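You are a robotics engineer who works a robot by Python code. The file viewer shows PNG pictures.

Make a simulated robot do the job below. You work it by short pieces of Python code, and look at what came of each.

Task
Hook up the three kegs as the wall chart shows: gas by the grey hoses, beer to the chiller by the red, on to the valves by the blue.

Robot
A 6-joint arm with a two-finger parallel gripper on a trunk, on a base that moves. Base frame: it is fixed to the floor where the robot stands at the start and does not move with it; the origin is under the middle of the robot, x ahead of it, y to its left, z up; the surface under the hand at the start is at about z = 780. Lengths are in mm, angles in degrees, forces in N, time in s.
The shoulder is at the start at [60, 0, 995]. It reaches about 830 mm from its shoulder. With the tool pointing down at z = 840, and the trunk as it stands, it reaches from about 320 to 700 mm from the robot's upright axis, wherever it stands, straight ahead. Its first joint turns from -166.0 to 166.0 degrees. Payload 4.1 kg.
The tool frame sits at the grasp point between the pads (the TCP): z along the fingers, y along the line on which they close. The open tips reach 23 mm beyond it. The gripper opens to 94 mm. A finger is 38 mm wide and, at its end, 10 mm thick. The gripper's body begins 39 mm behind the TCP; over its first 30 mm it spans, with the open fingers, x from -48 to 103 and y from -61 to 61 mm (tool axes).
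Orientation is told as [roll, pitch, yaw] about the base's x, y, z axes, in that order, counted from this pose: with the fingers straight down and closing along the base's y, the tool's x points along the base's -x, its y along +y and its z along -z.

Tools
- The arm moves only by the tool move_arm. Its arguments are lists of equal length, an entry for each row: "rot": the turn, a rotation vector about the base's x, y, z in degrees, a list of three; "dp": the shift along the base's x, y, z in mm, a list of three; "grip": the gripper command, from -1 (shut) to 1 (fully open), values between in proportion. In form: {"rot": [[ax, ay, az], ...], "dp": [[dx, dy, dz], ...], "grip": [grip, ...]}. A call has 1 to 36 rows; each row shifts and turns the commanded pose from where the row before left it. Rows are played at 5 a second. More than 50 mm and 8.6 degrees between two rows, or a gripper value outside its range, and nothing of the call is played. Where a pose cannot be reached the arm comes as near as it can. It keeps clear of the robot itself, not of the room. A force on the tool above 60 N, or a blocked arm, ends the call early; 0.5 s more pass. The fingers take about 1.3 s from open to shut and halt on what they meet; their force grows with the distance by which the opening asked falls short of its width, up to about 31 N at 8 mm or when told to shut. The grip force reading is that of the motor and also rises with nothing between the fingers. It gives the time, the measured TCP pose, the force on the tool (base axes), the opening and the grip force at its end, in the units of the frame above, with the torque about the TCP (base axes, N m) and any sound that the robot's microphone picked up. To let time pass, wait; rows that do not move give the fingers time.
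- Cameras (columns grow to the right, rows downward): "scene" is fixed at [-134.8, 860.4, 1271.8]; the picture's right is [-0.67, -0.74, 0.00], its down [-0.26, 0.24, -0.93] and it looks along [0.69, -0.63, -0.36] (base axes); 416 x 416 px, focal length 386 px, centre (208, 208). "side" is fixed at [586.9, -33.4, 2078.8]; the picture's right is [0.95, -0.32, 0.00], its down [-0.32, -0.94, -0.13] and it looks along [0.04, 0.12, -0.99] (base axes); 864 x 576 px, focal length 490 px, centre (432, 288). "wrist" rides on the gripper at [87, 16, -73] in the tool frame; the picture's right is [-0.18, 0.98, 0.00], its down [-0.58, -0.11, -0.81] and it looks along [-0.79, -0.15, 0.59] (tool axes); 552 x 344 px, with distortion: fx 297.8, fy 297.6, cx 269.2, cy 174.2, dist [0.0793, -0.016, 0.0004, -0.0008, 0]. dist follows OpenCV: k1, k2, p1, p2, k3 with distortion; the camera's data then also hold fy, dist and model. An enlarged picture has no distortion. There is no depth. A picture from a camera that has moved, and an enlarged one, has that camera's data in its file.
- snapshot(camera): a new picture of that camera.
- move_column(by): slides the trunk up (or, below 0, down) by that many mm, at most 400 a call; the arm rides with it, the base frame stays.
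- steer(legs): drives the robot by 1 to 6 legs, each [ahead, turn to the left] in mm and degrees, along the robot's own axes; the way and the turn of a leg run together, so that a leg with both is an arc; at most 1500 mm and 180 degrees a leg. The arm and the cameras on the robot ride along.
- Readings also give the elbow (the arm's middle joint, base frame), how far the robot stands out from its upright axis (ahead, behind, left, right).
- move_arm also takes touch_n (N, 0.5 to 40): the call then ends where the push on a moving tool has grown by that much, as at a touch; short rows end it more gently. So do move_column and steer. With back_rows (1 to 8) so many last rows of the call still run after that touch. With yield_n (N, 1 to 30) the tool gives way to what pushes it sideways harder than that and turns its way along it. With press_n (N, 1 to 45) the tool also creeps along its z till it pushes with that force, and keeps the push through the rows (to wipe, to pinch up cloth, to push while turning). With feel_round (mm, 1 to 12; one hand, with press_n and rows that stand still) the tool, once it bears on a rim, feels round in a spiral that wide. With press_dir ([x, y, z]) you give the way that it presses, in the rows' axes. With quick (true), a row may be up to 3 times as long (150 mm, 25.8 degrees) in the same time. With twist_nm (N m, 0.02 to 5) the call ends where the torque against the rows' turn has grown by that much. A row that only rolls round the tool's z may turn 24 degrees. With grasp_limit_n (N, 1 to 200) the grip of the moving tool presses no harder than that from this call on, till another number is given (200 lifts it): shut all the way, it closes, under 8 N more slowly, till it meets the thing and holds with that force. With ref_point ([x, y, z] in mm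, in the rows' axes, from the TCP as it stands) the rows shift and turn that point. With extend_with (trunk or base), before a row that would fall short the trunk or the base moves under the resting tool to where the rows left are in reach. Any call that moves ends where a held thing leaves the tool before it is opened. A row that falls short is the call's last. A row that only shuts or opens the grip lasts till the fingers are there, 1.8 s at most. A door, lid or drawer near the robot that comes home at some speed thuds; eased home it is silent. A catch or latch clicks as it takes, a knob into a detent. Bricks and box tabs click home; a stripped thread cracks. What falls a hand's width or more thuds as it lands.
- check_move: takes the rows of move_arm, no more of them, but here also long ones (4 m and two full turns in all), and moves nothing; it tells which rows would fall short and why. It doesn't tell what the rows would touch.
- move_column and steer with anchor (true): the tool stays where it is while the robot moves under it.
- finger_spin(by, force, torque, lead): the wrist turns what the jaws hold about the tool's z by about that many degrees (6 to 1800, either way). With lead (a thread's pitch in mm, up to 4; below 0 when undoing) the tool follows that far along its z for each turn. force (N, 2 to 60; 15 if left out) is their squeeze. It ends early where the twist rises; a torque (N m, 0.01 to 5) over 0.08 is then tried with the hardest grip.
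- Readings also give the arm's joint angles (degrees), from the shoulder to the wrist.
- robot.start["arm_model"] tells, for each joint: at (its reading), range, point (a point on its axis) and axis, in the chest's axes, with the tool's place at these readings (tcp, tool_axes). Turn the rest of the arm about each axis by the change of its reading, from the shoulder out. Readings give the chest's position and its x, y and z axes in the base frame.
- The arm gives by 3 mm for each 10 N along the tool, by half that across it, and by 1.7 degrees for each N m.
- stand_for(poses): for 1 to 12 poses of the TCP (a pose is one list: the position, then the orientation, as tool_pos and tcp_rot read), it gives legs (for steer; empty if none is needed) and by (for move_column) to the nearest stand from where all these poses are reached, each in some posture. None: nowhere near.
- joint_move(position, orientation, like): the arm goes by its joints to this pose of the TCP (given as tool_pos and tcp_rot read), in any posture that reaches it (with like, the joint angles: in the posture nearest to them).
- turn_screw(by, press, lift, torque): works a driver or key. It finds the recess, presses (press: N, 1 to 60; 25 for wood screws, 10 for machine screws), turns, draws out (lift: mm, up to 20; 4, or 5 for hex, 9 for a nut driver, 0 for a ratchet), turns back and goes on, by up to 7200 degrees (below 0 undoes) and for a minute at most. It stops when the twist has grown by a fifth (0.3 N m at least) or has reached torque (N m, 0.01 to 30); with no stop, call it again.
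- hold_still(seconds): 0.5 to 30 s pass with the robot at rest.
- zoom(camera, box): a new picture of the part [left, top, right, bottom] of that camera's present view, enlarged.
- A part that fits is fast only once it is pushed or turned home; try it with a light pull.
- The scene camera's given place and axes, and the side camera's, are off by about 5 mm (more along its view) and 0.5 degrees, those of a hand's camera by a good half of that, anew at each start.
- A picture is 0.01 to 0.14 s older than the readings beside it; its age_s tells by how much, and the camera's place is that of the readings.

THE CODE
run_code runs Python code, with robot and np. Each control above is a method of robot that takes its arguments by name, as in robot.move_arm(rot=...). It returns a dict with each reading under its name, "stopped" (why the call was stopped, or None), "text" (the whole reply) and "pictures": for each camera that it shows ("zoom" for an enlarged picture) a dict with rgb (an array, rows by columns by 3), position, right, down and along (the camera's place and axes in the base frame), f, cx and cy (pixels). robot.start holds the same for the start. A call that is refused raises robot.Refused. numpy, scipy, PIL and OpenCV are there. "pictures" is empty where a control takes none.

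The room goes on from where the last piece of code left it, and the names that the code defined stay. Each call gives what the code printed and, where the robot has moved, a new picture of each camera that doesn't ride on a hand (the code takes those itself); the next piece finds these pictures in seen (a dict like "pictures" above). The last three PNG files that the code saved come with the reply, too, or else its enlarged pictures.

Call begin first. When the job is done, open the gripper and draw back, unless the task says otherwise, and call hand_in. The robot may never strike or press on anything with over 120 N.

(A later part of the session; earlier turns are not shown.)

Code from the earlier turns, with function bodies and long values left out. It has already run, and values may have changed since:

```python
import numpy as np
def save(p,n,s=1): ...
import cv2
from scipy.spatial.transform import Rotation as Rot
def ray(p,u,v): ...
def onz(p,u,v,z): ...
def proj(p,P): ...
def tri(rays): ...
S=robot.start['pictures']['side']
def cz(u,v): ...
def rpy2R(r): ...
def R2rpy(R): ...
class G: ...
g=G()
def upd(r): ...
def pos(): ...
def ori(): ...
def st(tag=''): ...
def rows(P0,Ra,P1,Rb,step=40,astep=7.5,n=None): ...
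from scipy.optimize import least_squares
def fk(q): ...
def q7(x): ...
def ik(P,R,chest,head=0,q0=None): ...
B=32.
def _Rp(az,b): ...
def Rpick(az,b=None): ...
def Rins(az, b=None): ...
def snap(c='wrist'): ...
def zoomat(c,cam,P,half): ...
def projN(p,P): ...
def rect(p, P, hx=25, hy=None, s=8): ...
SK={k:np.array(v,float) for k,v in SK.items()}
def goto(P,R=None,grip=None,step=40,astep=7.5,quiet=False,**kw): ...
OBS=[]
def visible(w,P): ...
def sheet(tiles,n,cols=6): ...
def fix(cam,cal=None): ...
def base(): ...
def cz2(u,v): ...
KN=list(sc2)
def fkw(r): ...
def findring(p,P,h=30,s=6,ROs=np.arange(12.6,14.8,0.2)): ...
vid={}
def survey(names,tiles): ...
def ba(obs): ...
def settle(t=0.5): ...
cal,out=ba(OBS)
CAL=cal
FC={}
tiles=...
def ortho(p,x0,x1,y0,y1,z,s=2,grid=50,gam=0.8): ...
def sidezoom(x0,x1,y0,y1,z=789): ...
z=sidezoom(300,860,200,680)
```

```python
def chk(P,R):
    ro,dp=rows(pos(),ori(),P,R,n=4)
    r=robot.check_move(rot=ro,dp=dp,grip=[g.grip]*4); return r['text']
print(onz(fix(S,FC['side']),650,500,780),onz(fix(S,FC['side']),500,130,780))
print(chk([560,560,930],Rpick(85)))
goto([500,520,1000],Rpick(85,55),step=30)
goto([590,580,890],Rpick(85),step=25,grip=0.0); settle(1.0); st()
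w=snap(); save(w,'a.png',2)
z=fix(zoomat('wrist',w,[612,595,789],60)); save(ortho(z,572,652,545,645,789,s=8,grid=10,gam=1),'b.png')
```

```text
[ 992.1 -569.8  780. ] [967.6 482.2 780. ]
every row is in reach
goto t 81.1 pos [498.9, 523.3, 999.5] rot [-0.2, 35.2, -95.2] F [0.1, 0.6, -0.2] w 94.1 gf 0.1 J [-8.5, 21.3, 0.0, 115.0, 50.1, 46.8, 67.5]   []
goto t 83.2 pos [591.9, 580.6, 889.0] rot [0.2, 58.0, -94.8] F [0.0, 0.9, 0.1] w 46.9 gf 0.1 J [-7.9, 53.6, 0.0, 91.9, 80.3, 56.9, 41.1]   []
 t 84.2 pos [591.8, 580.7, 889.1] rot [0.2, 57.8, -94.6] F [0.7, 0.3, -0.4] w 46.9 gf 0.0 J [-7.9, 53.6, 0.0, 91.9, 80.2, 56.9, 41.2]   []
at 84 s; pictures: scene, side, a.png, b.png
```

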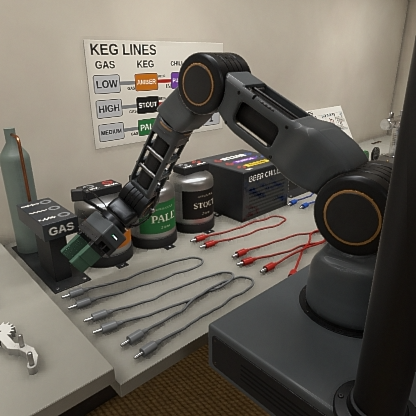

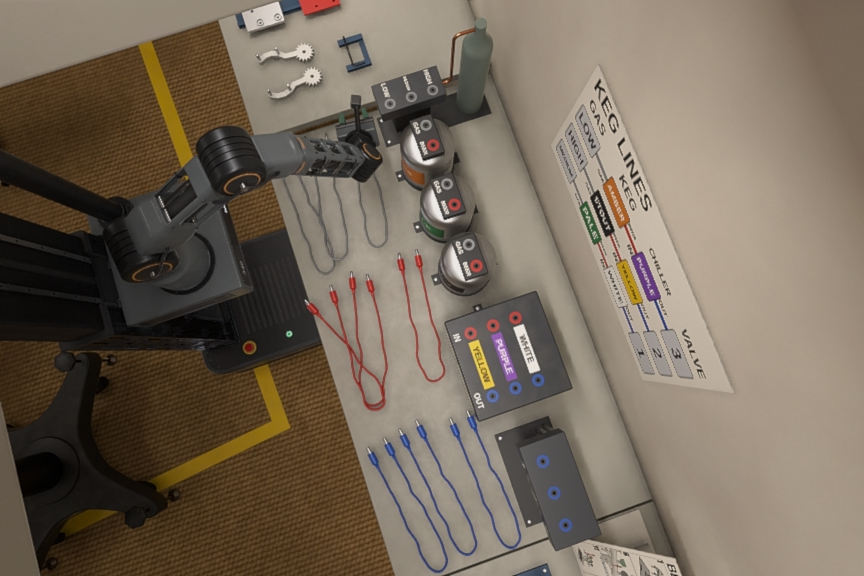

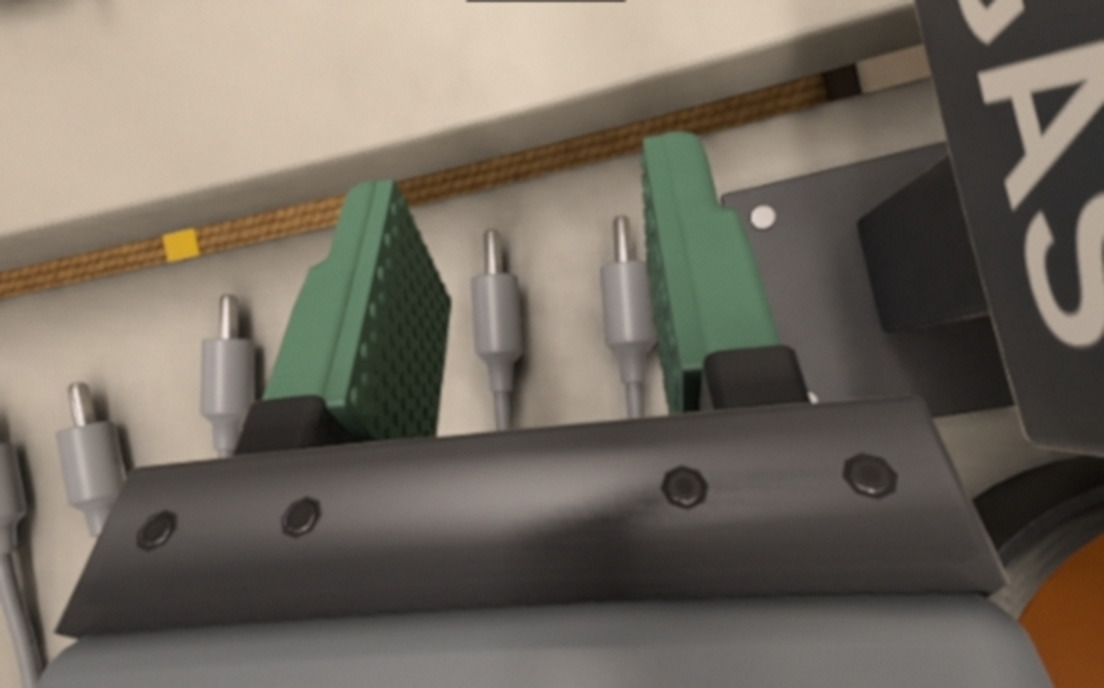

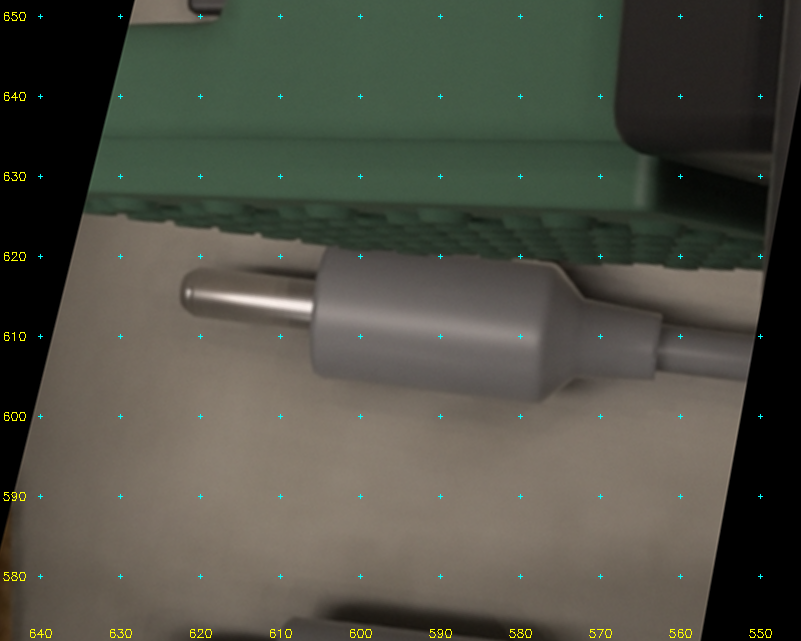

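```python
ZT=780.
def plug_edges(rp=3.0):
    # (s along pin from body front, t across, ns, nt)
    E=[]
    for s_ in np.arange(-27.5,-1,0.7):
        E+= [(s_,9,0,1),(s_,-9,0,1)]
    for s_ in np.arange(2,14,0.7): E+=[(s_,rp,0,1),(s_,-rp,0,1)]
    for t in np.arange(4.5,8.1,0.35): E+=[(0,t,1,0),(0,-t,1,0)]
    for t in np.arange(-1.5,1.6,0.25): E+=[(17-0.15*t*t,t,1,0)]
    for a in np.arange(0.1,0.95,0.12): E+=[(-29-4.5*a,9-4.3*a,-.7,.7),(-29-4.5*a,-9+4.3*a,-.7,-.7)]
    for s_ in np.arange(-42,-35,0.7): E+=[(s_,4.3,0,1),(s_,-4.3,0,1)]
    return np.array(E)
from scipy.ndimage import map_coordinates
from scipy.optimize import minimize
def findplug(p,F0,az0,rp=3.0,dxy=8,daz=15,z=None,s=6):
    z=ZT+9 if z is None else z
    h=55;c=np.array([F0[0]-12*np.cos(np.radians(az0)),F0[1]-12*np.sin(np.radians(az0)),z])
    im=rect(p,c,h,s=s); lab=cv2.cvtColor(im,cv2.COLOR_RGB2LAB).astype(np.float32); lab[...,1:]*=3.0
    f=cv2.GaussianBlur(lab,(0,0),1.8)
    gi=cv2.Sobel(f,cv2.CV_32F,0,1)/8;gj=cv2.Sobel(f,cv2.CV_32F,1,0)/8
    A=(gi*gi).sum(-1);Bq=(gi*gj).sum(-1);Cq=(gj*gj).sum(-1)
    E=plug_edges(rp)
    def score(x,y,az):
        x=np.atleast_1d(x)[:,None];y=np.atleast_1d(y)[:,None]
        ca,sa=np.cos(np.radians(az)),np.sin(np.radians(az))
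        X=x+E[:,0]*ca-E[:,1]*sa;Y=y+E[:,0]*sa+E[:,1]*ca
        nx=E[:,2]*ca-E[:,3]*sa;ny=E[:,2]*sa+E[:,3]*ca
        co=[(c[0]+h-X)*s,(c[1]+h-Y)*s]
        a,b_,c_=[map_coordinates(M,co,order=1) for M in (A,Bq,Cq)]
        v=np.sqrt(np.maximum(a*nx*nx+2*b_*nx*ny+c_*ny*ny,0))
        return (v/(v+2.5)).mean(1)
    gx,gy=np.meshgrid(np.arange(-dxy,dxy+.1,.5)+F0[0],np.arange(-dxy,dxy+.1,.5)+F0[1]);gx=gx.ravel();gy=gy.ravel()
    best=(-1,)
    for az in np.arange(az0-daz,az0+daz+.1,1.5):
        v=score(gx,gy,az);i=v.argmax()
        if v[i]>best[0]: best=(v[i],gx[i],gy[i],az)
    x0=np.array(best[1:])
    r=minimize(lambda x:-score(*x)[0],x0,method='Nelder-Mead',options=dict(initial_simplex=np.vstack([x0,x0+np.diag([.3,.3,.8])]),xatol=.02))
    x,y,az=r.x; ca,sa=np.cos(np.radians(az)),np.sin(np.radians(az)); im=im.copy()
    for e in E:
        X=x+e[0]*ca-e[1]*sa;Y=y+e[0]*sa+e[1]*ca
        cv2.circle(im,(int(round((c[1]+h-Y)*s)),int(round((c[0]+h-X)*s))),1,(0,255,0),-1)
    return np.array([x,y,z]),az,-r.fun,im
def hdir(az): return np.array([np.cos(np.radians(az)),np.sin(np.radians(az)),0])
LEAD=31.3
def hover_pose(F,az,h): # TCP for grasp, lifted by h
    b=np.radians(B)
    P=F-LEAD*hdir(az); P[2]=ZT+19*np.cos(b)+23*np.sin(b)+h
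    return P,Rpick(az)
def lookplug(F,az,rp=3.0,name='a.png',**kw):
    w=snap(); d=np.linalg.norm(F-w['position'])
    z=fix(zoomat('wrist',w,F-12*hdir(az),max(29,298*42/d)))
    F,az,sc,im=findplug(z,F,az,rp,**kw); save(im,name); print('plug',F,round(az,1),round(sc,2)); return F,az
F,az=np.array([613.5,605.5,789]),85
goto(*hover_pose(F,az,45),step=20,grip=-0.2); settle(0.8)
F,az=lookplug(F,az)
zs=sidezoom(560,660,540,650); Fs=findplug(zs,[566.,612],85); print(Fs[:3]); save(Fs[3],'b.png')
```

```text
goto t 85.2 pos [609.8, 571.9, 853.5] rot [0.1, 57.9, -94.7] F [-0.3, -0.1, -0.4] w 37.7 gf 0.1 J [-6.8, 61.0, 0.0, 84.5, 79.3, 57.5, 41.0]   []
plug [613.1 605.4 789. ] 83.3 0.62
(array([565.8, 613.5, 789. ]), np.float64(83.19653382394903), np.float64(0.3984316408381285))
at 86 s; pictures: scene, side, a.png, b.png
```

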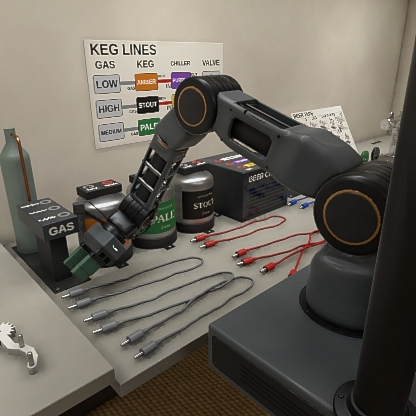

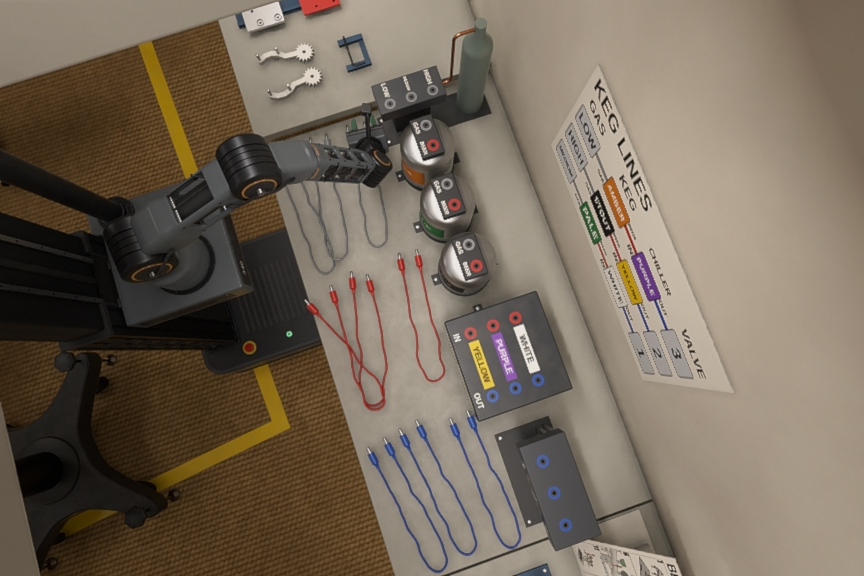

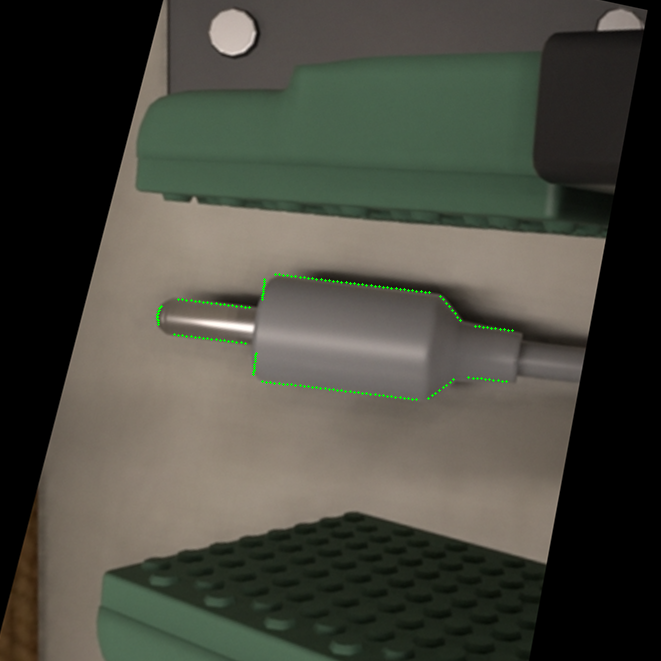

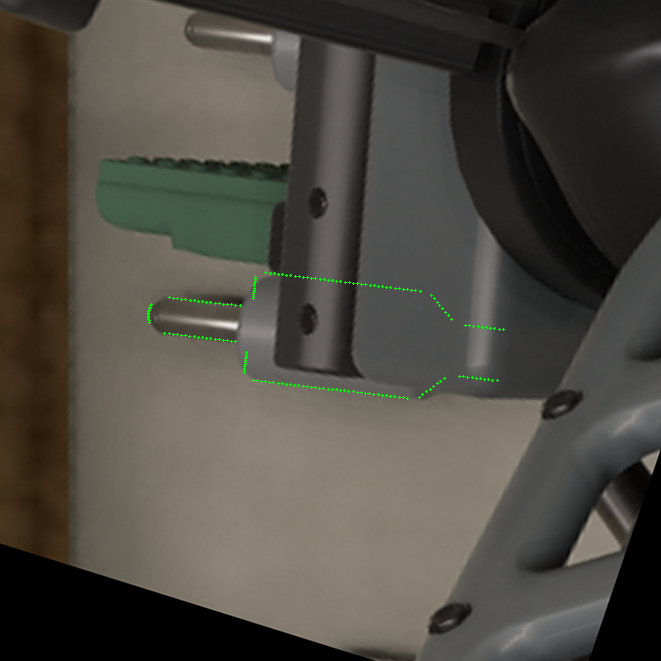

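```python
def rel(dp,n=1,rot=(0,0,0),grip=None,quiet=False,**kw):
    if grip is not None: g.grip=grip
    r=upd(robot.move_arm(rot=[(np.array(rot,float)/n).tolist()]*n,dp=[(np.array(dp,float)/n).tolist()]*n,grip=[g.grip]*n,**kw))
    if not quiet or r['stopped']: st('rel')
    for l in r['text'].split('\n'):
        if 'out of reach' in l or 'sound' in l or 'heard' in l or 'click' in l or 'thud' in l: print('  !!',l)
    return r
goto(*hover_pose(F,az,10),step=12); settle(0.5); st()
F,az=lookplug(F,az)
print(hover_pose(F,az,0)[0])
r=rel([0,0,-16],n=16,touch_n=2.5); print(r['text'])
settle(0.5); st()
```

```text
goto t 86.9 pos [607.9, 574.6, 818.9] rot [-0.7, 58.3, -97.2] F [0.7, 0.1, -0.5] w 37.7 gf 0.1 J [-7.2, 65.7, 0.0, 82.8, 83.1, 56.3, 37.9]   []
 t 87.4 pos [607.8, 574.5, 818.9] rot [-0.7, 58.3, -97.2] F [0.1, -0.5, -0.2] w 37.7 gf 0.2 J [-7.2, 65.7, 0.0, 82.8, 83.1, 56.3, 37.9]   []
plug [612.3 605.6 789. ] 83.3 0.59
[608.6 574.5 808.3]
rel t 90.7 pos [609.8, 574.5, 808.4] rot [-0.5, 58.3, -97.0] F [-0.9, -0.1, 0.6] w 37.6 gf 0.0 J [-7.1, 67.5, 0.0, 81.4, 83.4, 56.2, 37.4] STOP stopped in row 14: the force on the tool changed by as much as was asked; the commanded pose now lies on the row's line, as far along as the tool got []
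time: 90.7
tool_pos: [609.8, 574.5, 808.4]
tcp_rot: [-0.5, 58.3, -97.0]
wrist_force: [-0.9, -0.1, 0.6]
wrist_torque: [0.0, -0.01, 0.02]
gripper_width: 37.6
gripper_force: 0.0
joint angles: [-7.1, 67.5, 0.0, 81.4, 83.4, 56.2, 37.4]
elbow: [387.4, 398.3, 1170.1]
joints allow a turn about the tool's z of: [130.0, -210.0]
trunk travel left (down, up): [-515.0, 75.0]
robot x, y, heading: [28.6, 359.0, -0.1]
stands out: [627.0, 256.0, 275.0, 268.0]
chest position: [30.8, 358.3, 1084.7]
chest axes: [[1.0, 0.0051, 0.0], [-0.0051, 1.0, -0.0001], [0.0, 0.0001, 1.0]]
stopped in row 14: the force on the tool changed by as much as was asked; the commanded pose now lies on the row's line, as far along as the tool got
 t 91.2 pos [609.8, 574.5, 808.4] rot [-0.5, 58.4, -97.1] F [-0.5, 0.0, 0.0] w 37.7 gf 0.1 J [-7.1, 67.5, 0.0, 81.4, 83.4, 56.2, 37.4]   []
at 91 s; pictures: scene, side, a.png
```

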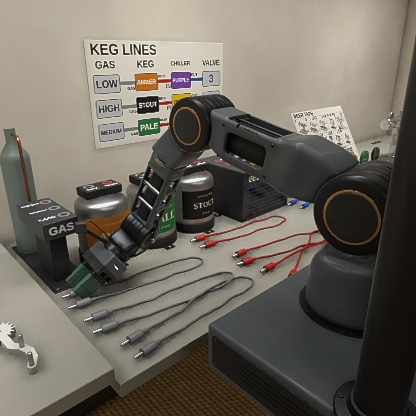

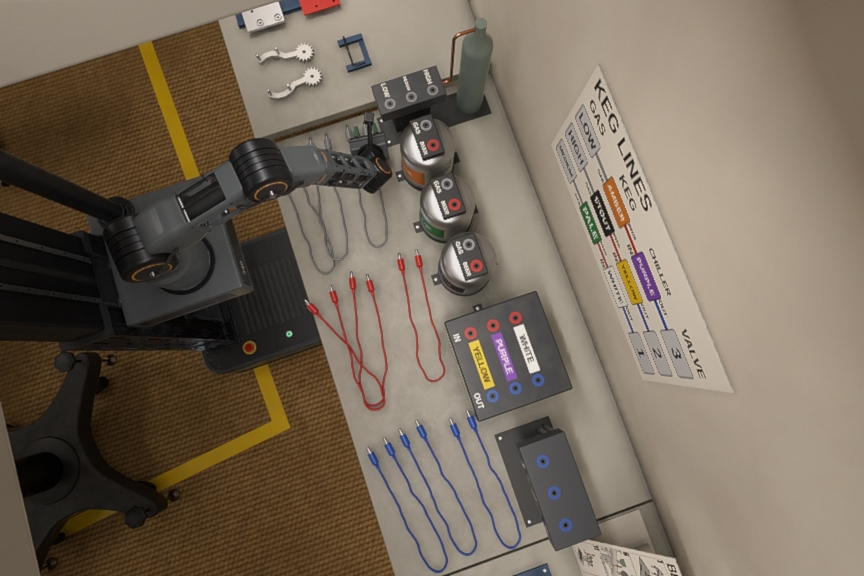

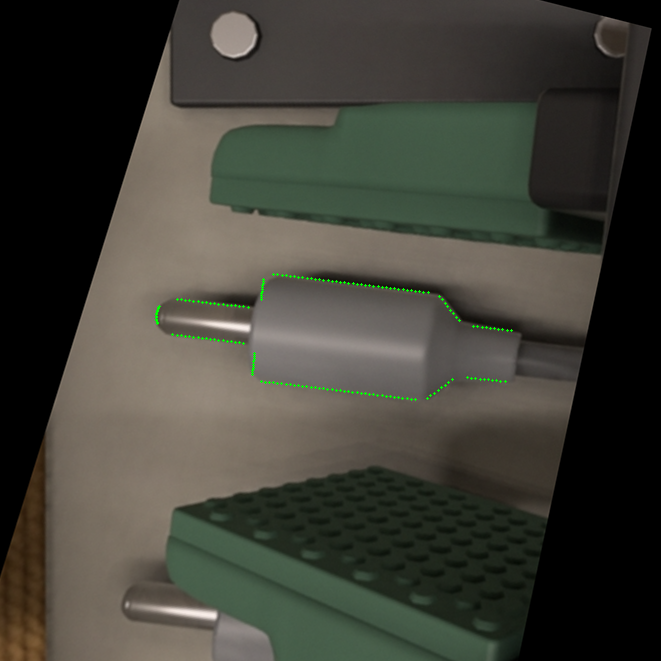

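```python
rel([0,0,0],n=1,grip=-1); settle(0.5); st()
F,az=lookplug(F,az)
g.Ft=ori().T@(F-pos()); g.pt=ori().T@hdir(az); print(g.Ft,np.round(g.pt,3).tolist())
rel([0,0,12],n=3); rel([-10,0,70],n=4); settle(0.5)
def handview(name='b.png'):
    w=snap(); Fw=pos()+ori()@g.Ft
    z=zoomat('wrist',w,Fw-8*(ori()@g.pt),85); 
    return z
z=handview(); save(z,'b.png',1.5)
c=snap('scene'); zc=zoomat('scene',c,pos(),35); save(zc,'c.png',2)
```

```text
rel t 92.2 pos [609.8, 574.5, 808.3] rot [-0.5, 58.3, -97.1] F [0.6, 0.5, -0.2] w 16.1 gf 31.2 J [-7.1, 67.5, 0.0, 81.4, 83.4, 56.2, 37.4]   []
 t 92.8 pos [609.8, 574.5, 808.3] rot [-0.5, 58.3, -97.1] F [-0.2, 0.1, 0.0] w 16.1 gf 31.0 J [-7.1, 67.5, 0.0, 81.4, 83.4, 56.2, 37.4]   []
plug [610.9 606.6 789. ] 81.2 0.49
[ 0.4 -2.5 37.3] [0.525, 0.036, 0.85]
rel t 93.7 pos [609.3, 574.7, 821.3] rot [-0.5, 58.3, -97.2] F [0.4, -0.8, 0.2] w 16.1 gf 31.2 J [-7.1, 65.5, 0.0, 82.8, 82.9, 56.3, 38.2]   []
rel t 94.9 pos [597.8, 574.4, 890.1] rot [-0.4, 58.2, -97.2] F [-0.1, -0.6, -0.4] w 16.1 gf 30.6 J [-7.3, 54.0, 0.0, 91.2, 81.1, 56.5, 41.9]   []
at 95 s; pictures: scene, side, a.png, b.png, c.png
```

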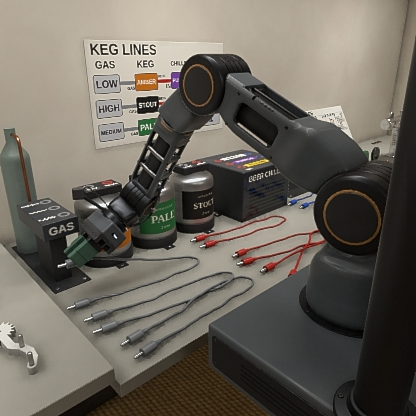

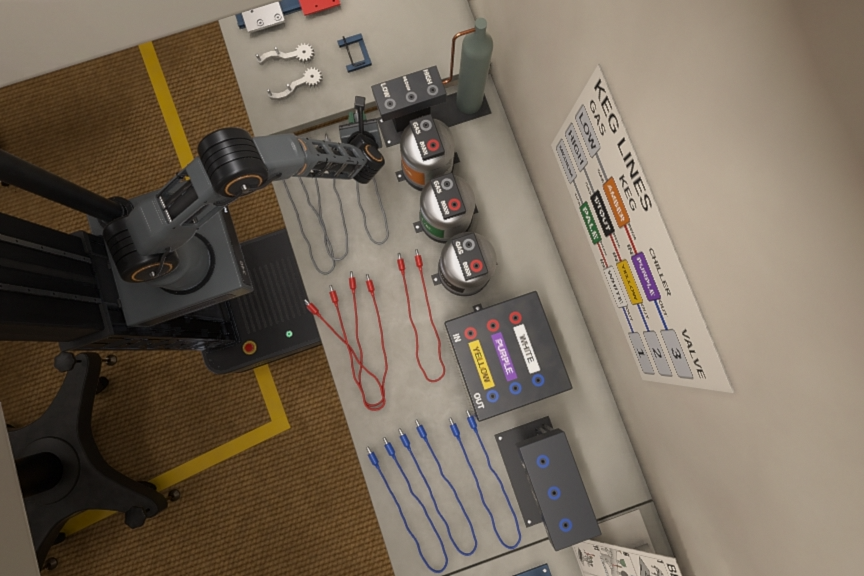

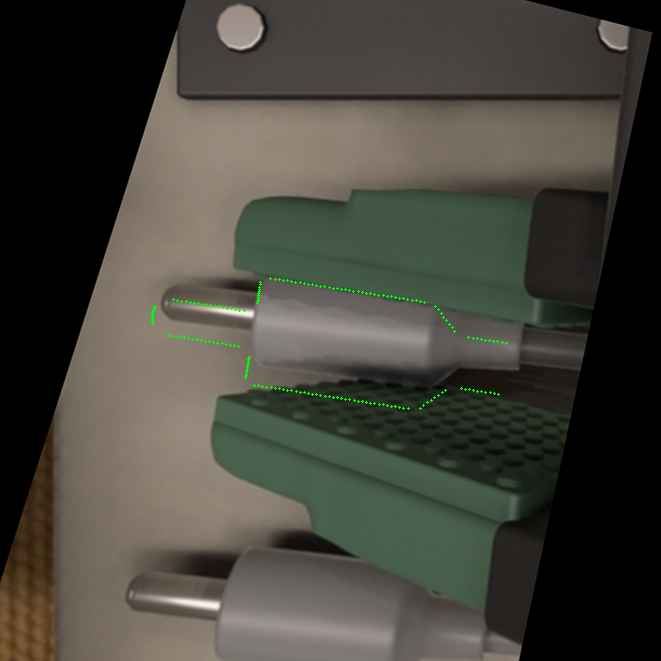

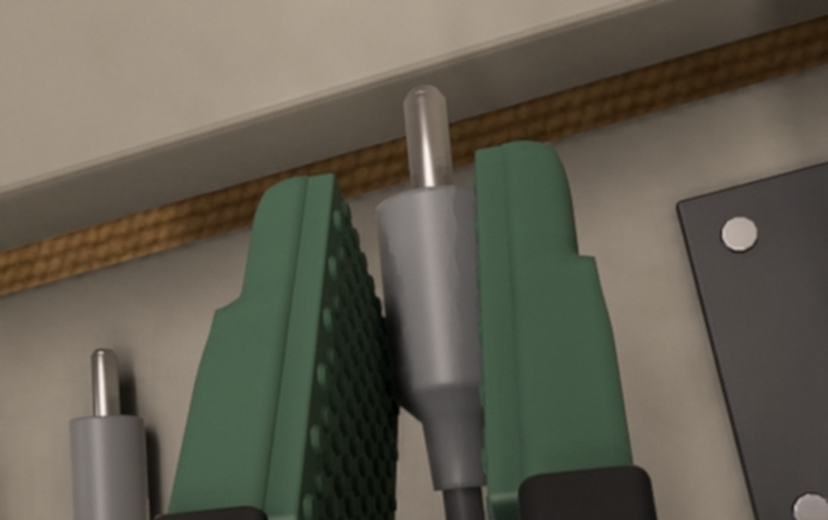

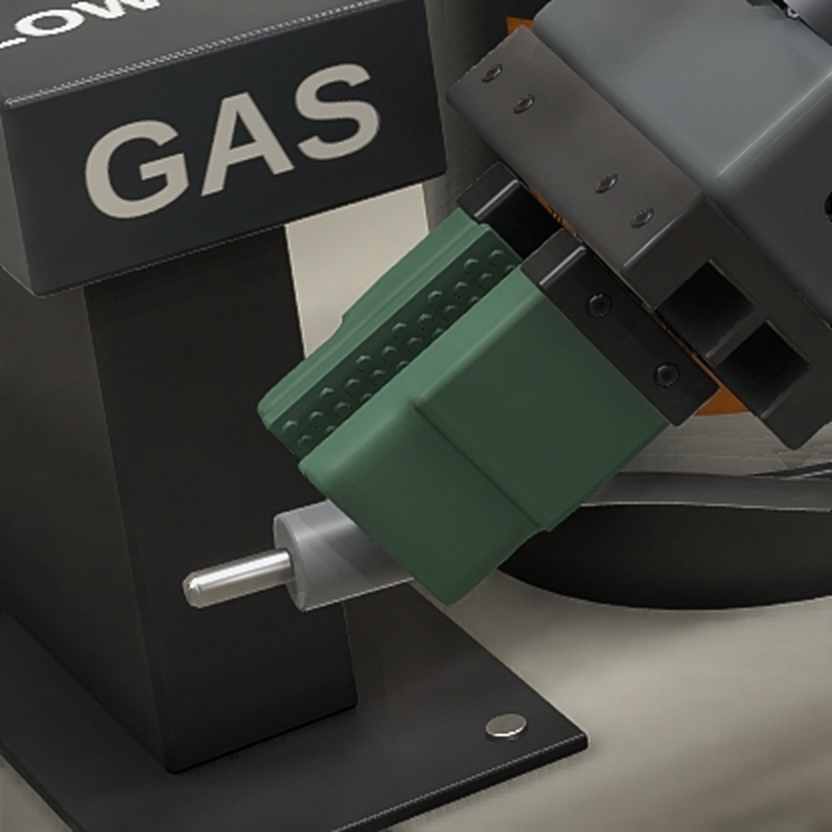

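```python
def tensor(rgb,sig=1.2):
    lab=cv2.cvtColor(rgb,cv2.COLOR_RGB2LAB).astype(np.float32); lab[...,1:]*=3.0
    f=cv2.GaussianBlur(lab,(0,0),sig)
    gu=cv2.Sobel(f,cv2.CV_32F,1,0)/8;gv=cv2.Sobel(f,cv2.CV_32F,0,1)/8
    return (gu*gu).sum(-1),(gu*gv).sum(-1),(gv*gv).sum(-1)
PL=17.0
def sil(cam,F,p,rp,mode):
    v=cam['position']-F; n=np.cross(p,v); n/=np.linalg.norm(n); m=np.cross(n,p)  # m toward camera
    P=[];T=[]
    for s_ in np.arange(2.5,14,0.6):
        for sg in (1,-1): P.append(F+s_*p+sg*rp*n);T.append(p)
    Ct=F+(PL-rp)*p; vv=cam['position']-Ct; vv/=np.linalg.norm(vv); e=np.cross(vv,n); e*=np.sign(e@p)
    for a in np.radians(np.arange(-60,61,7.5)): P.append(Ct+rp*(np.cos(a)*e+np.sin(a)*n));T.append(-np.sin(a)*e+np.cos(a)*n)
    if mode=='wrist':
        for s_,r_,amax in ((0,8.8,50),(-43.5,4.2,50)):
            for a in np.radians(np.linspace(-amax,amax,16)): P.append(F+s_*p+r_*(np.cos(a)*m+np.sin(a)*n));T.append(-np.sin(a)*m+np.cos(a)*n)
    else:
        for s_ in np.arange(-9,-.9,0.5):
            for sg in (1,-1): P.append(F+s_*p+sg*9*n);T.append(p)
    return np.array(P),np.array(T)
def edgescore(cam,ten,P,T,off=(0,0)):
    u,v=projN(cam,P);u2,v2=projN(cam,P+.1*T); tu,tv=u2-u,v2-v; l=np.hypot(tu,tv)+1e-9; nu,nv=-tv/l,tu/l
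    a,b_,c_=[map_coordinates(M,[v+off[1]-.5,u+off[0]-.5],order=1) for M in ten]
    e=np.sqrt(np.maximum(a*nu*nu+2*b_*nu*nv+c_*nv*nv,0)); return (e/(e+4)).mean()
def drawsil(cam,P,k=2,off=(0,0)):
    im=cv2.resize(cam['rgb'],None,fx=k,fy=k,interpolation=cv2.INTER_CUBIC); u,v=projN(cam,P)
    for a,b_ in zip(u,v): cv2.circle(im,(int((a+off[0])*k),int((b_+off[1])*k)),1,(0,255,0),-1)
    return im
def pdir(b,yw=0): b=np.radians(b);yw=np.radians(yw); return np.array([np.sin(b)*np.cos(yw),np.sin(yw),np.cos(b)*np.cos(yw)])
def fit_hand(rp=3.0,name='b.png',H0=-19.3):
    # x: lead along pin, y, height in pick frame, b, yaw
    w=snap(); P0,Rr=pos(),ori()
    z=fix(zoomat('wrist',w,P0+Rr@(23*pdir(B)+H0*np.array([np.cos(np.radians(B)),0,-np.sin(np.radians(B))])),85))
    up=np.array([np.cos(np.radians(B)),0,-np.sin(np.radians(B))])
    def model(x):
        p=pdir(x[3],x[4]); piv=9*pdir(B)+x[2]*up+[0,x[1],0]
        return piv+(x[0]-9)*p,p
    def cost(x,ten):
        Ft,pt=model(x); P,T=sil(z,P0+Rr@Ft,Rr@pt,rp,'wrist')
        return -edgescore(z,ten,P,T)+0.002*((x[2]-H0)/1.0)**2+0.001*((x[3]-B)/4)**2+0.001*(x[4]/1.5)**2+0.0003*x[1]**2
    t1=tensor(z['rgb'],2.0);t2=tensor(z['rgb'],1.0)
    cands=[np.array([l,y,H0,b,0]) for l in np.arange(26,37,.5) for y in np.arange(-1.5,1.6,.5) for b in (B-10,B-5,B,B+5,B+10)]
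    cs=np.array([cost(x,t1) for x in cands]); best=None
    for i in np.argsort(cs)[:4]:
        x=cands[i]
        for ten in (t1,t2):
            r=minimize(cost,x,args=(ten,),method='Nelder-Mead',options=dict(initial_simplex=np.vstack([x,x+np.diag([.3,.3,.5,1.5,.7])]),xatol=.02,fatol=1e-4)); x=r.x
        if best is None or r.fun<best[0]: best=(r.fun,x)
    x=best[1]; g.Ft,g.pt=model(x); g.hx=x
    P,T=sil(z,P0+Rr@g.Ft,Rr@g.pt,rp,'wrist'); save(drawsil(z,P),name)
    print('hand fit',np.round(x,2).tolist(),round(-best[0],3),'tip_t',g.Ft+PL*g.pt)
def fit_scene(rp=3.0,name='c.png',cn='scene'):
    c=snap(cn); P0,Rr=pos(),ori(); z=fix(zoomat(cn,c,P0+Rr@g.Ft,35 if cn=='scene' else 48),FC[cn]); ten=tensor(z['rgb'],0.9)
    def cost(x):
        P,T=sil(z,P0+Rr@g.Ft,Rr@pdir(x[2]),rp,'scene'); return -edgescore(z,ten,P,T,x[:2])
    c_=[np.array([a,b,bb]) for a in range(-10,11,1) for b in range(-10,11,1) for bb in (B-8,B-4,B,B+4,B+8)]
    x=c_[int(np.argmin([cost(x) for x in c_]))]
    r=minimize(cost,x,method='Nelder-Mead',options=dict(initial_simplex=np.vstack([x,x+np.diag([.5,.5,1.5])])))
    P,T=sil(z,P0+Rr@g.Ft,Rr@pdir(r.x[2]),rp,'scene'); im=drawsil(z,P,4,r.x[:2]); H,W=im.shape[:2]
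    save(im[H//2-300:H//2+300,W//2-300:W//2+300],name)
    d=np.linalg.norm(P0-z['position']); print('scene fit: offset mm',r.x[:2]*d/z['f'],'b',round(r.x[2],1),round(-r.fun,2))
import time; t=time.time()
fit_hand(); fit_scene(); print(time.time()-t)
```

```text
hand fit [30.93, 1.68, -19.58, 31.04, 0.36] 0.648 tip_t [ 8.2  1.9 51.4]
scene fit: offset mm [-1.   1.3] b 30.4 0.88
7.290318727493286
at 95 s; pictures: b.png, c.png
```

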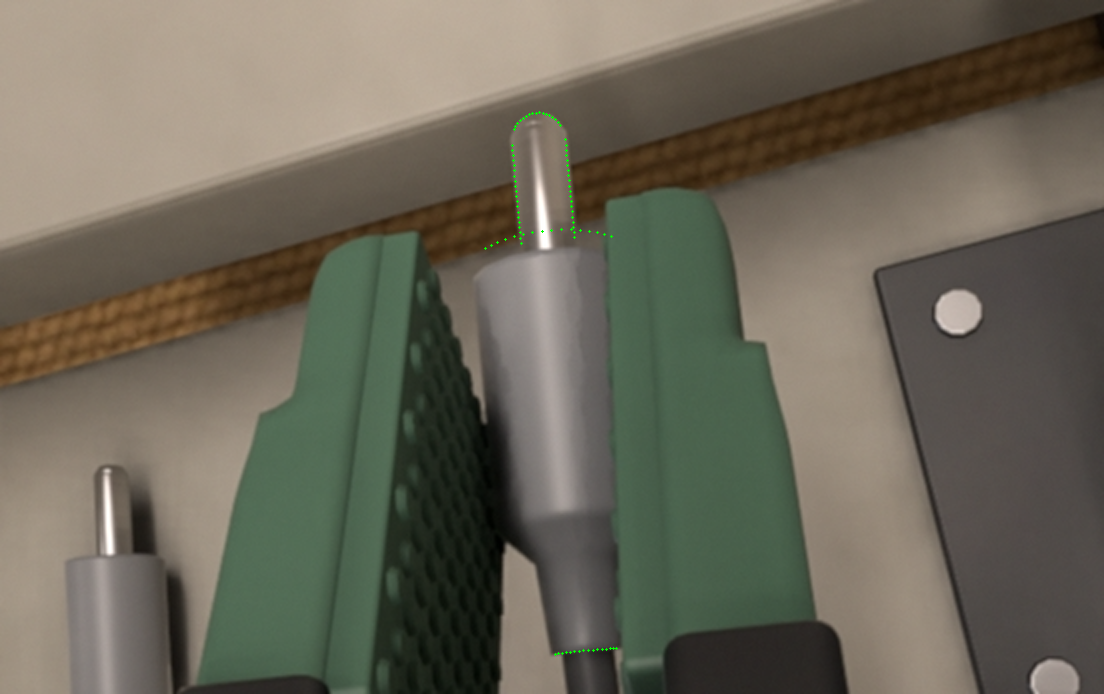

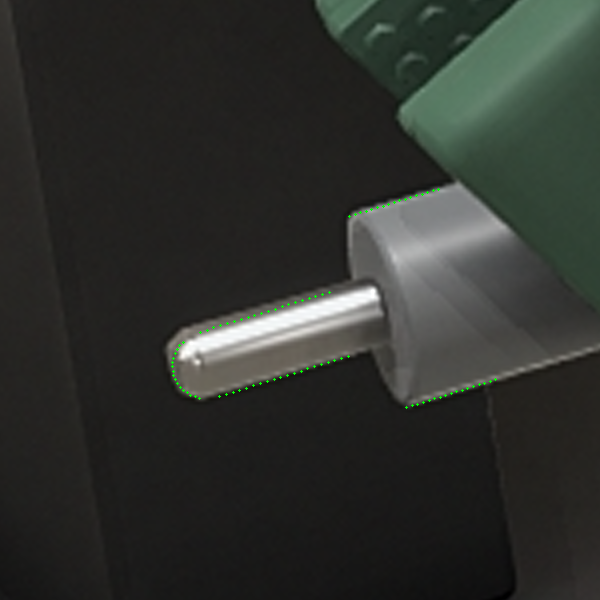

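```python
PL=18.3; LEAD=33.0
g.Ft=g.Ft-1.3*g.pt
def Rfor(az):
    # orientation with the held plug vertical
    R=Rins(az); p=R@g.pt; ax=np.cross(p,[0,0,-1.]); return Rot.from_rotvec(ax/max(np.linalg.norm(ax),1e-9)*np.arcsin(np.linalg.norm(ax))).as_matrix()@R
def tipw(): return pos()+ori()@(g.Ft+PL*g.pt)
def tip_pose(T,R): return np.array(T,float)-R@(g.Ft+PL*g.pt),R
goto([570,500,980],step=20)
goto([600,430,1030],Rins(0),step=20,astep=6); settle()
c=snap('scene'); zc=zoomat('scene',c,pos()+[0,0,-80],110); save(zc,'c.png',2)
w=snap(); save(w,'a.png',2)
```

```text
goto t 97.1 pos [572.5, 501.4, 980.3] rot [-0.4, 58.2, -97.1] F [-0.4, -0.2, -0.3] w 16.1 gf 30.6 J [1.3, 38.0, 0.0, 102.1, 72.1, 62.8, 46.0]   []
goto t 101.8 pos [599.6, 428.4, 1030.1] rot [0.2, -32.0, 0.5] F [-0.4, 0.0, -1.0] w 16.1 gf 31.3 J [-9.1, 19.5, 0.0, 110.2, -14.0, 19.2, 20.8]   []
at 102 s; pictures: scene, side, c.png, a.png
```

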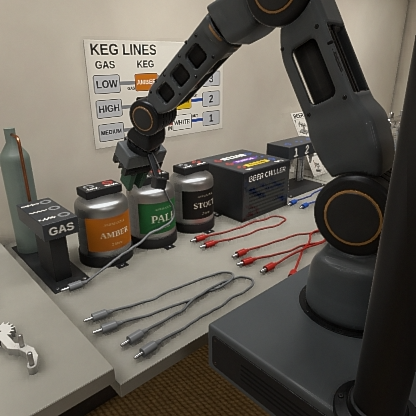

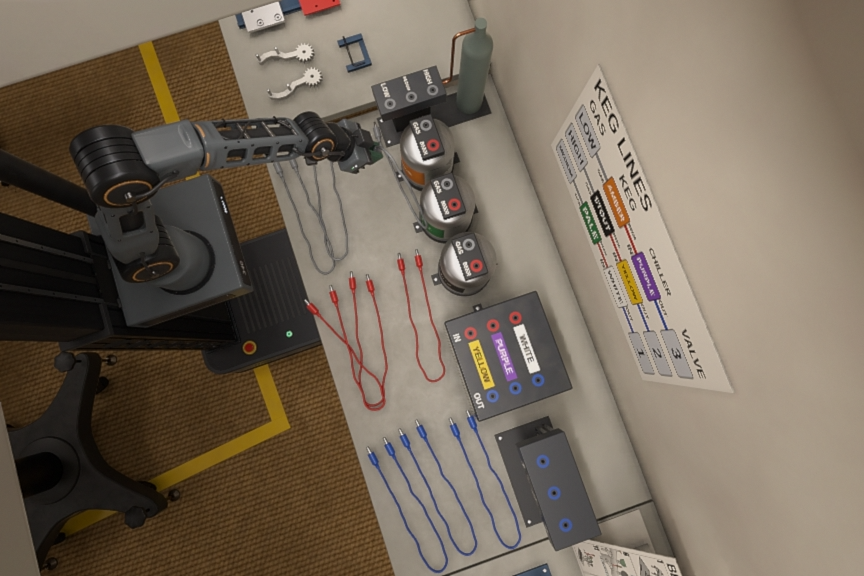

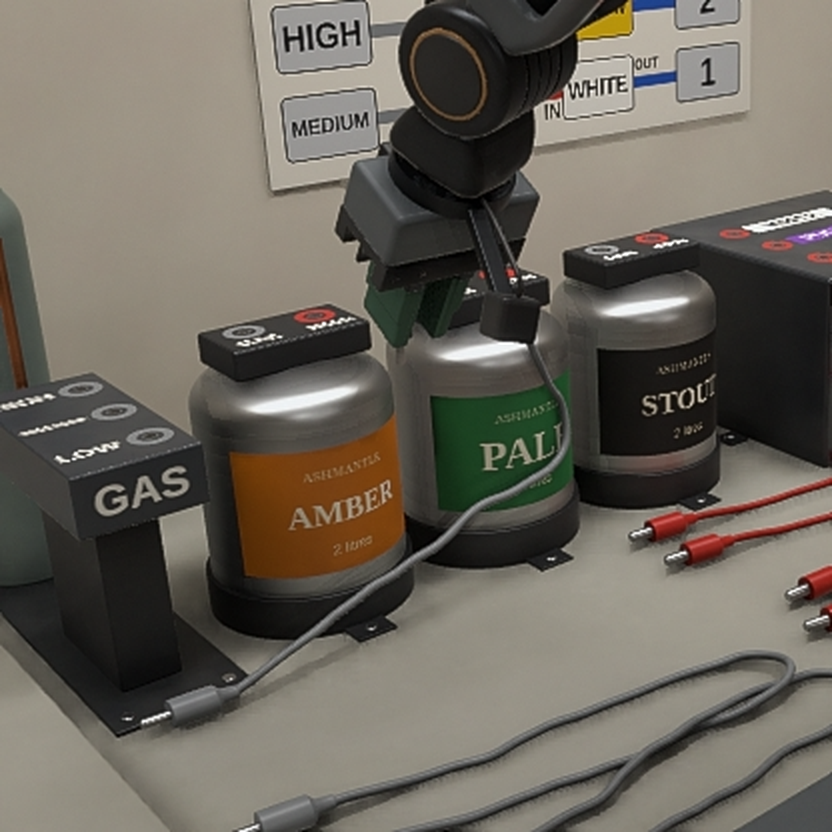

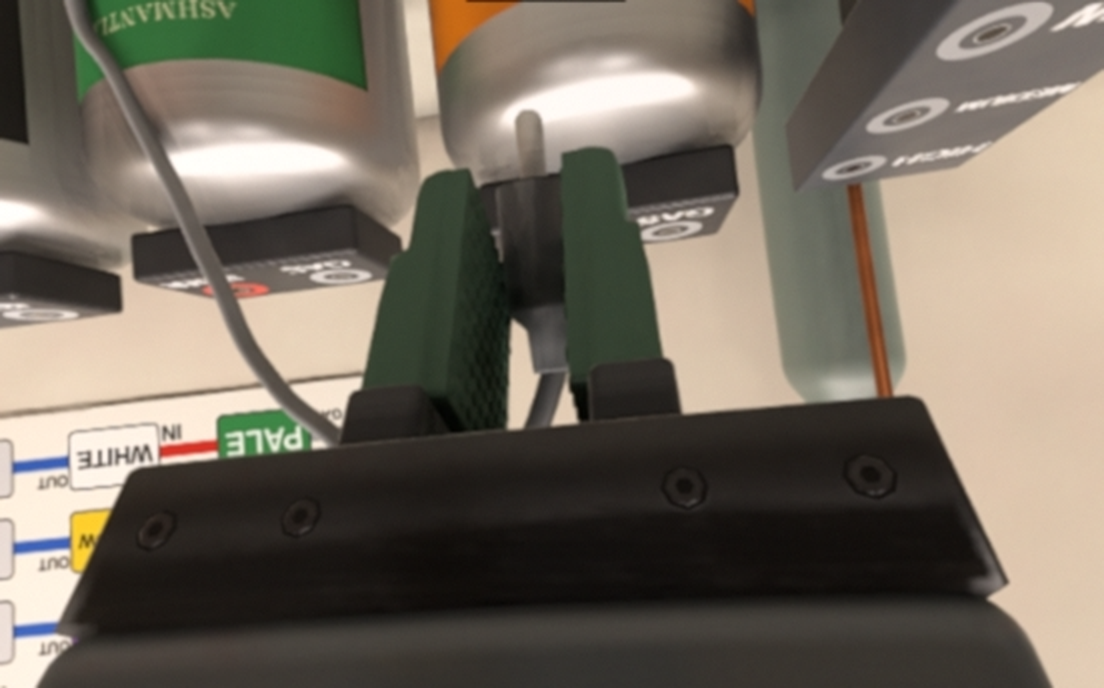

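```python
def views(P=None,half=110,area=None,n1='c.png',n2='a.png'):
    c=snap('scene'); zc=zoomat('scene',c,pos()+[0,0,-80] if P is None else P,half); save(zc,n1,2)
    if area: save(ortho(sidezoom(*area),*area,789,s=2),n2)
goto([490,250,1040],step=20); goto([480,170,1040],step=15); settle()
views([600,380,880],area=(320,860,100,680))
```

```text
goto t 105.0 pos [491.0, 250.1, 1041.2] rot [0.3, -32.0, 0.3] F [0.8, -0.5, -0.5] w 16.1 gf 31.3 J [20.0, 3.5, 0.0, 129.5, 33.4, 19.8, -48.9]   []
goto t 106.7 pos [479.3, 171.1, 1038.4] rot [0.3, -32.0, 0.3] F [-0.5, 0.0, -0.6] w 16.1 gf 31.5 J [33.0, 7.8, 0.0, 124.6, 41.6, 26.2, -67.5]   []
at 107 s; pictures: scene, side, c.png, a.png
```

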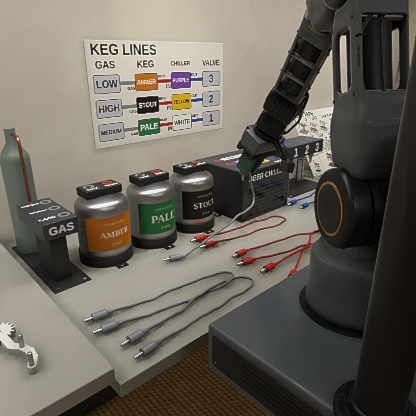

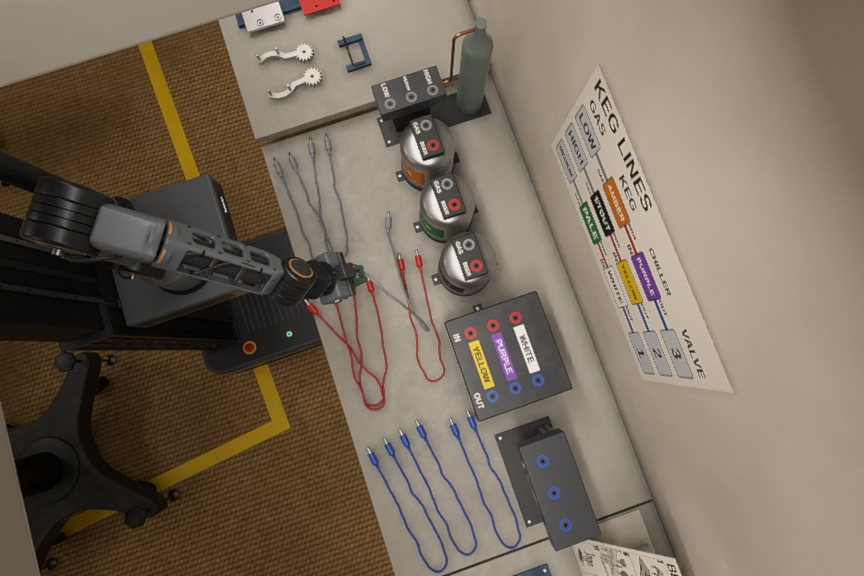

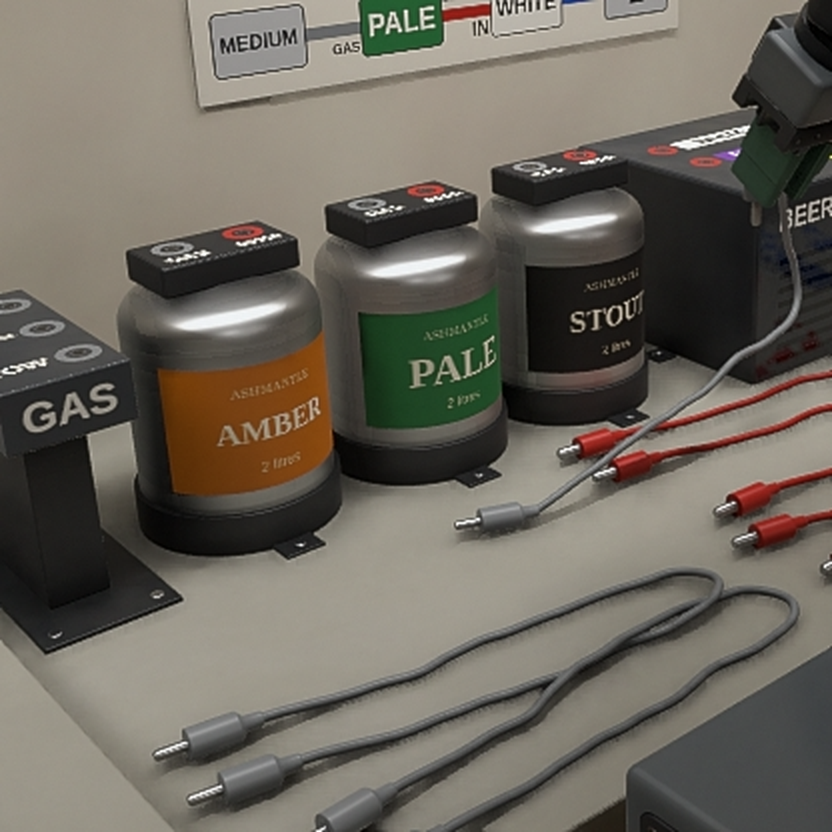

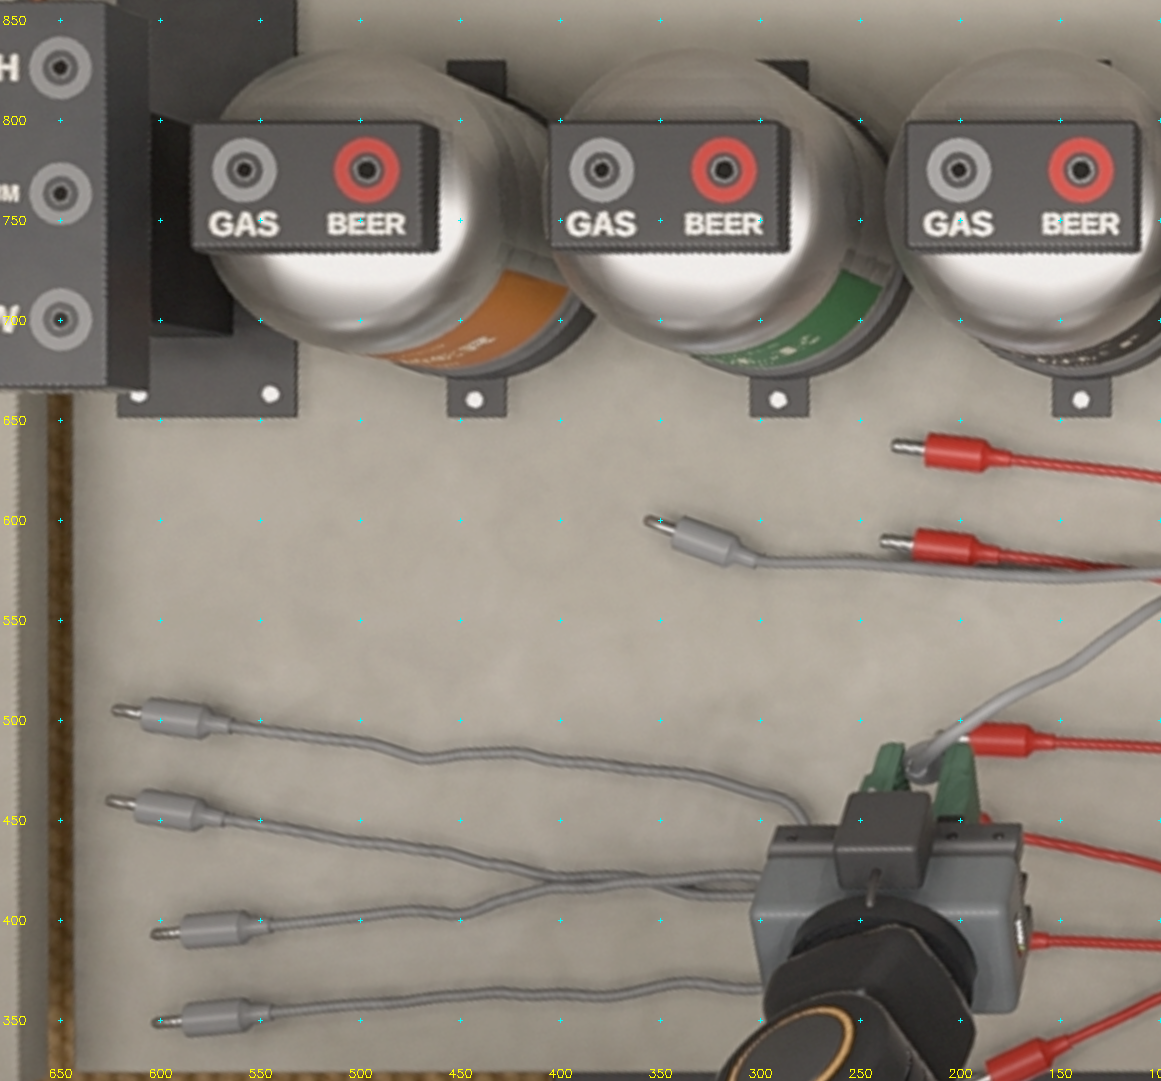

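```python
R=Rfor(0)
goto(*tip_pose([600,400,1000],R),step=20)
goto(*tip_pose([690,565,1000],R),step=20)
goto(*tip_pose(SK['HIGH']+[0,0,35],R),step=15); settle()
views([650,480,880],area=(420,860,200,680))
```

```text
goto t 110.5 pos [581.0, 399.3, 1049.3] rot [-0.7, -31.1, 0.2] F [0.1, 0.2, 0.1] w 16.1 gf 30.5 J [-5.6, 14.4, 0.0, 113.2, -9.8, 21.8, 14.0]   []
goto t 113.1 pos [668.7, 562.5, 1047.9] rot [-0.7, -31.1, 0.2] F [-0.6, -0.4, -0.2] w 16.1 gf 31.1 J [-22.5, 35.8, 0.0, 80.8, -20.8, 36.4, 36.6]   []
goto t 115.1 pos [777.0, 563.3, 1033.9] rot [-0.2, -31.0, 0.3] F [0.4, -0.6, 0.4] w 16.1 gf 30.8 J [-18.6, 61.6, 0.0, 37.4, -12.3, 52.0, 23.7]   []
at 116 s; pictures: scene, side, c.png, a.png
```

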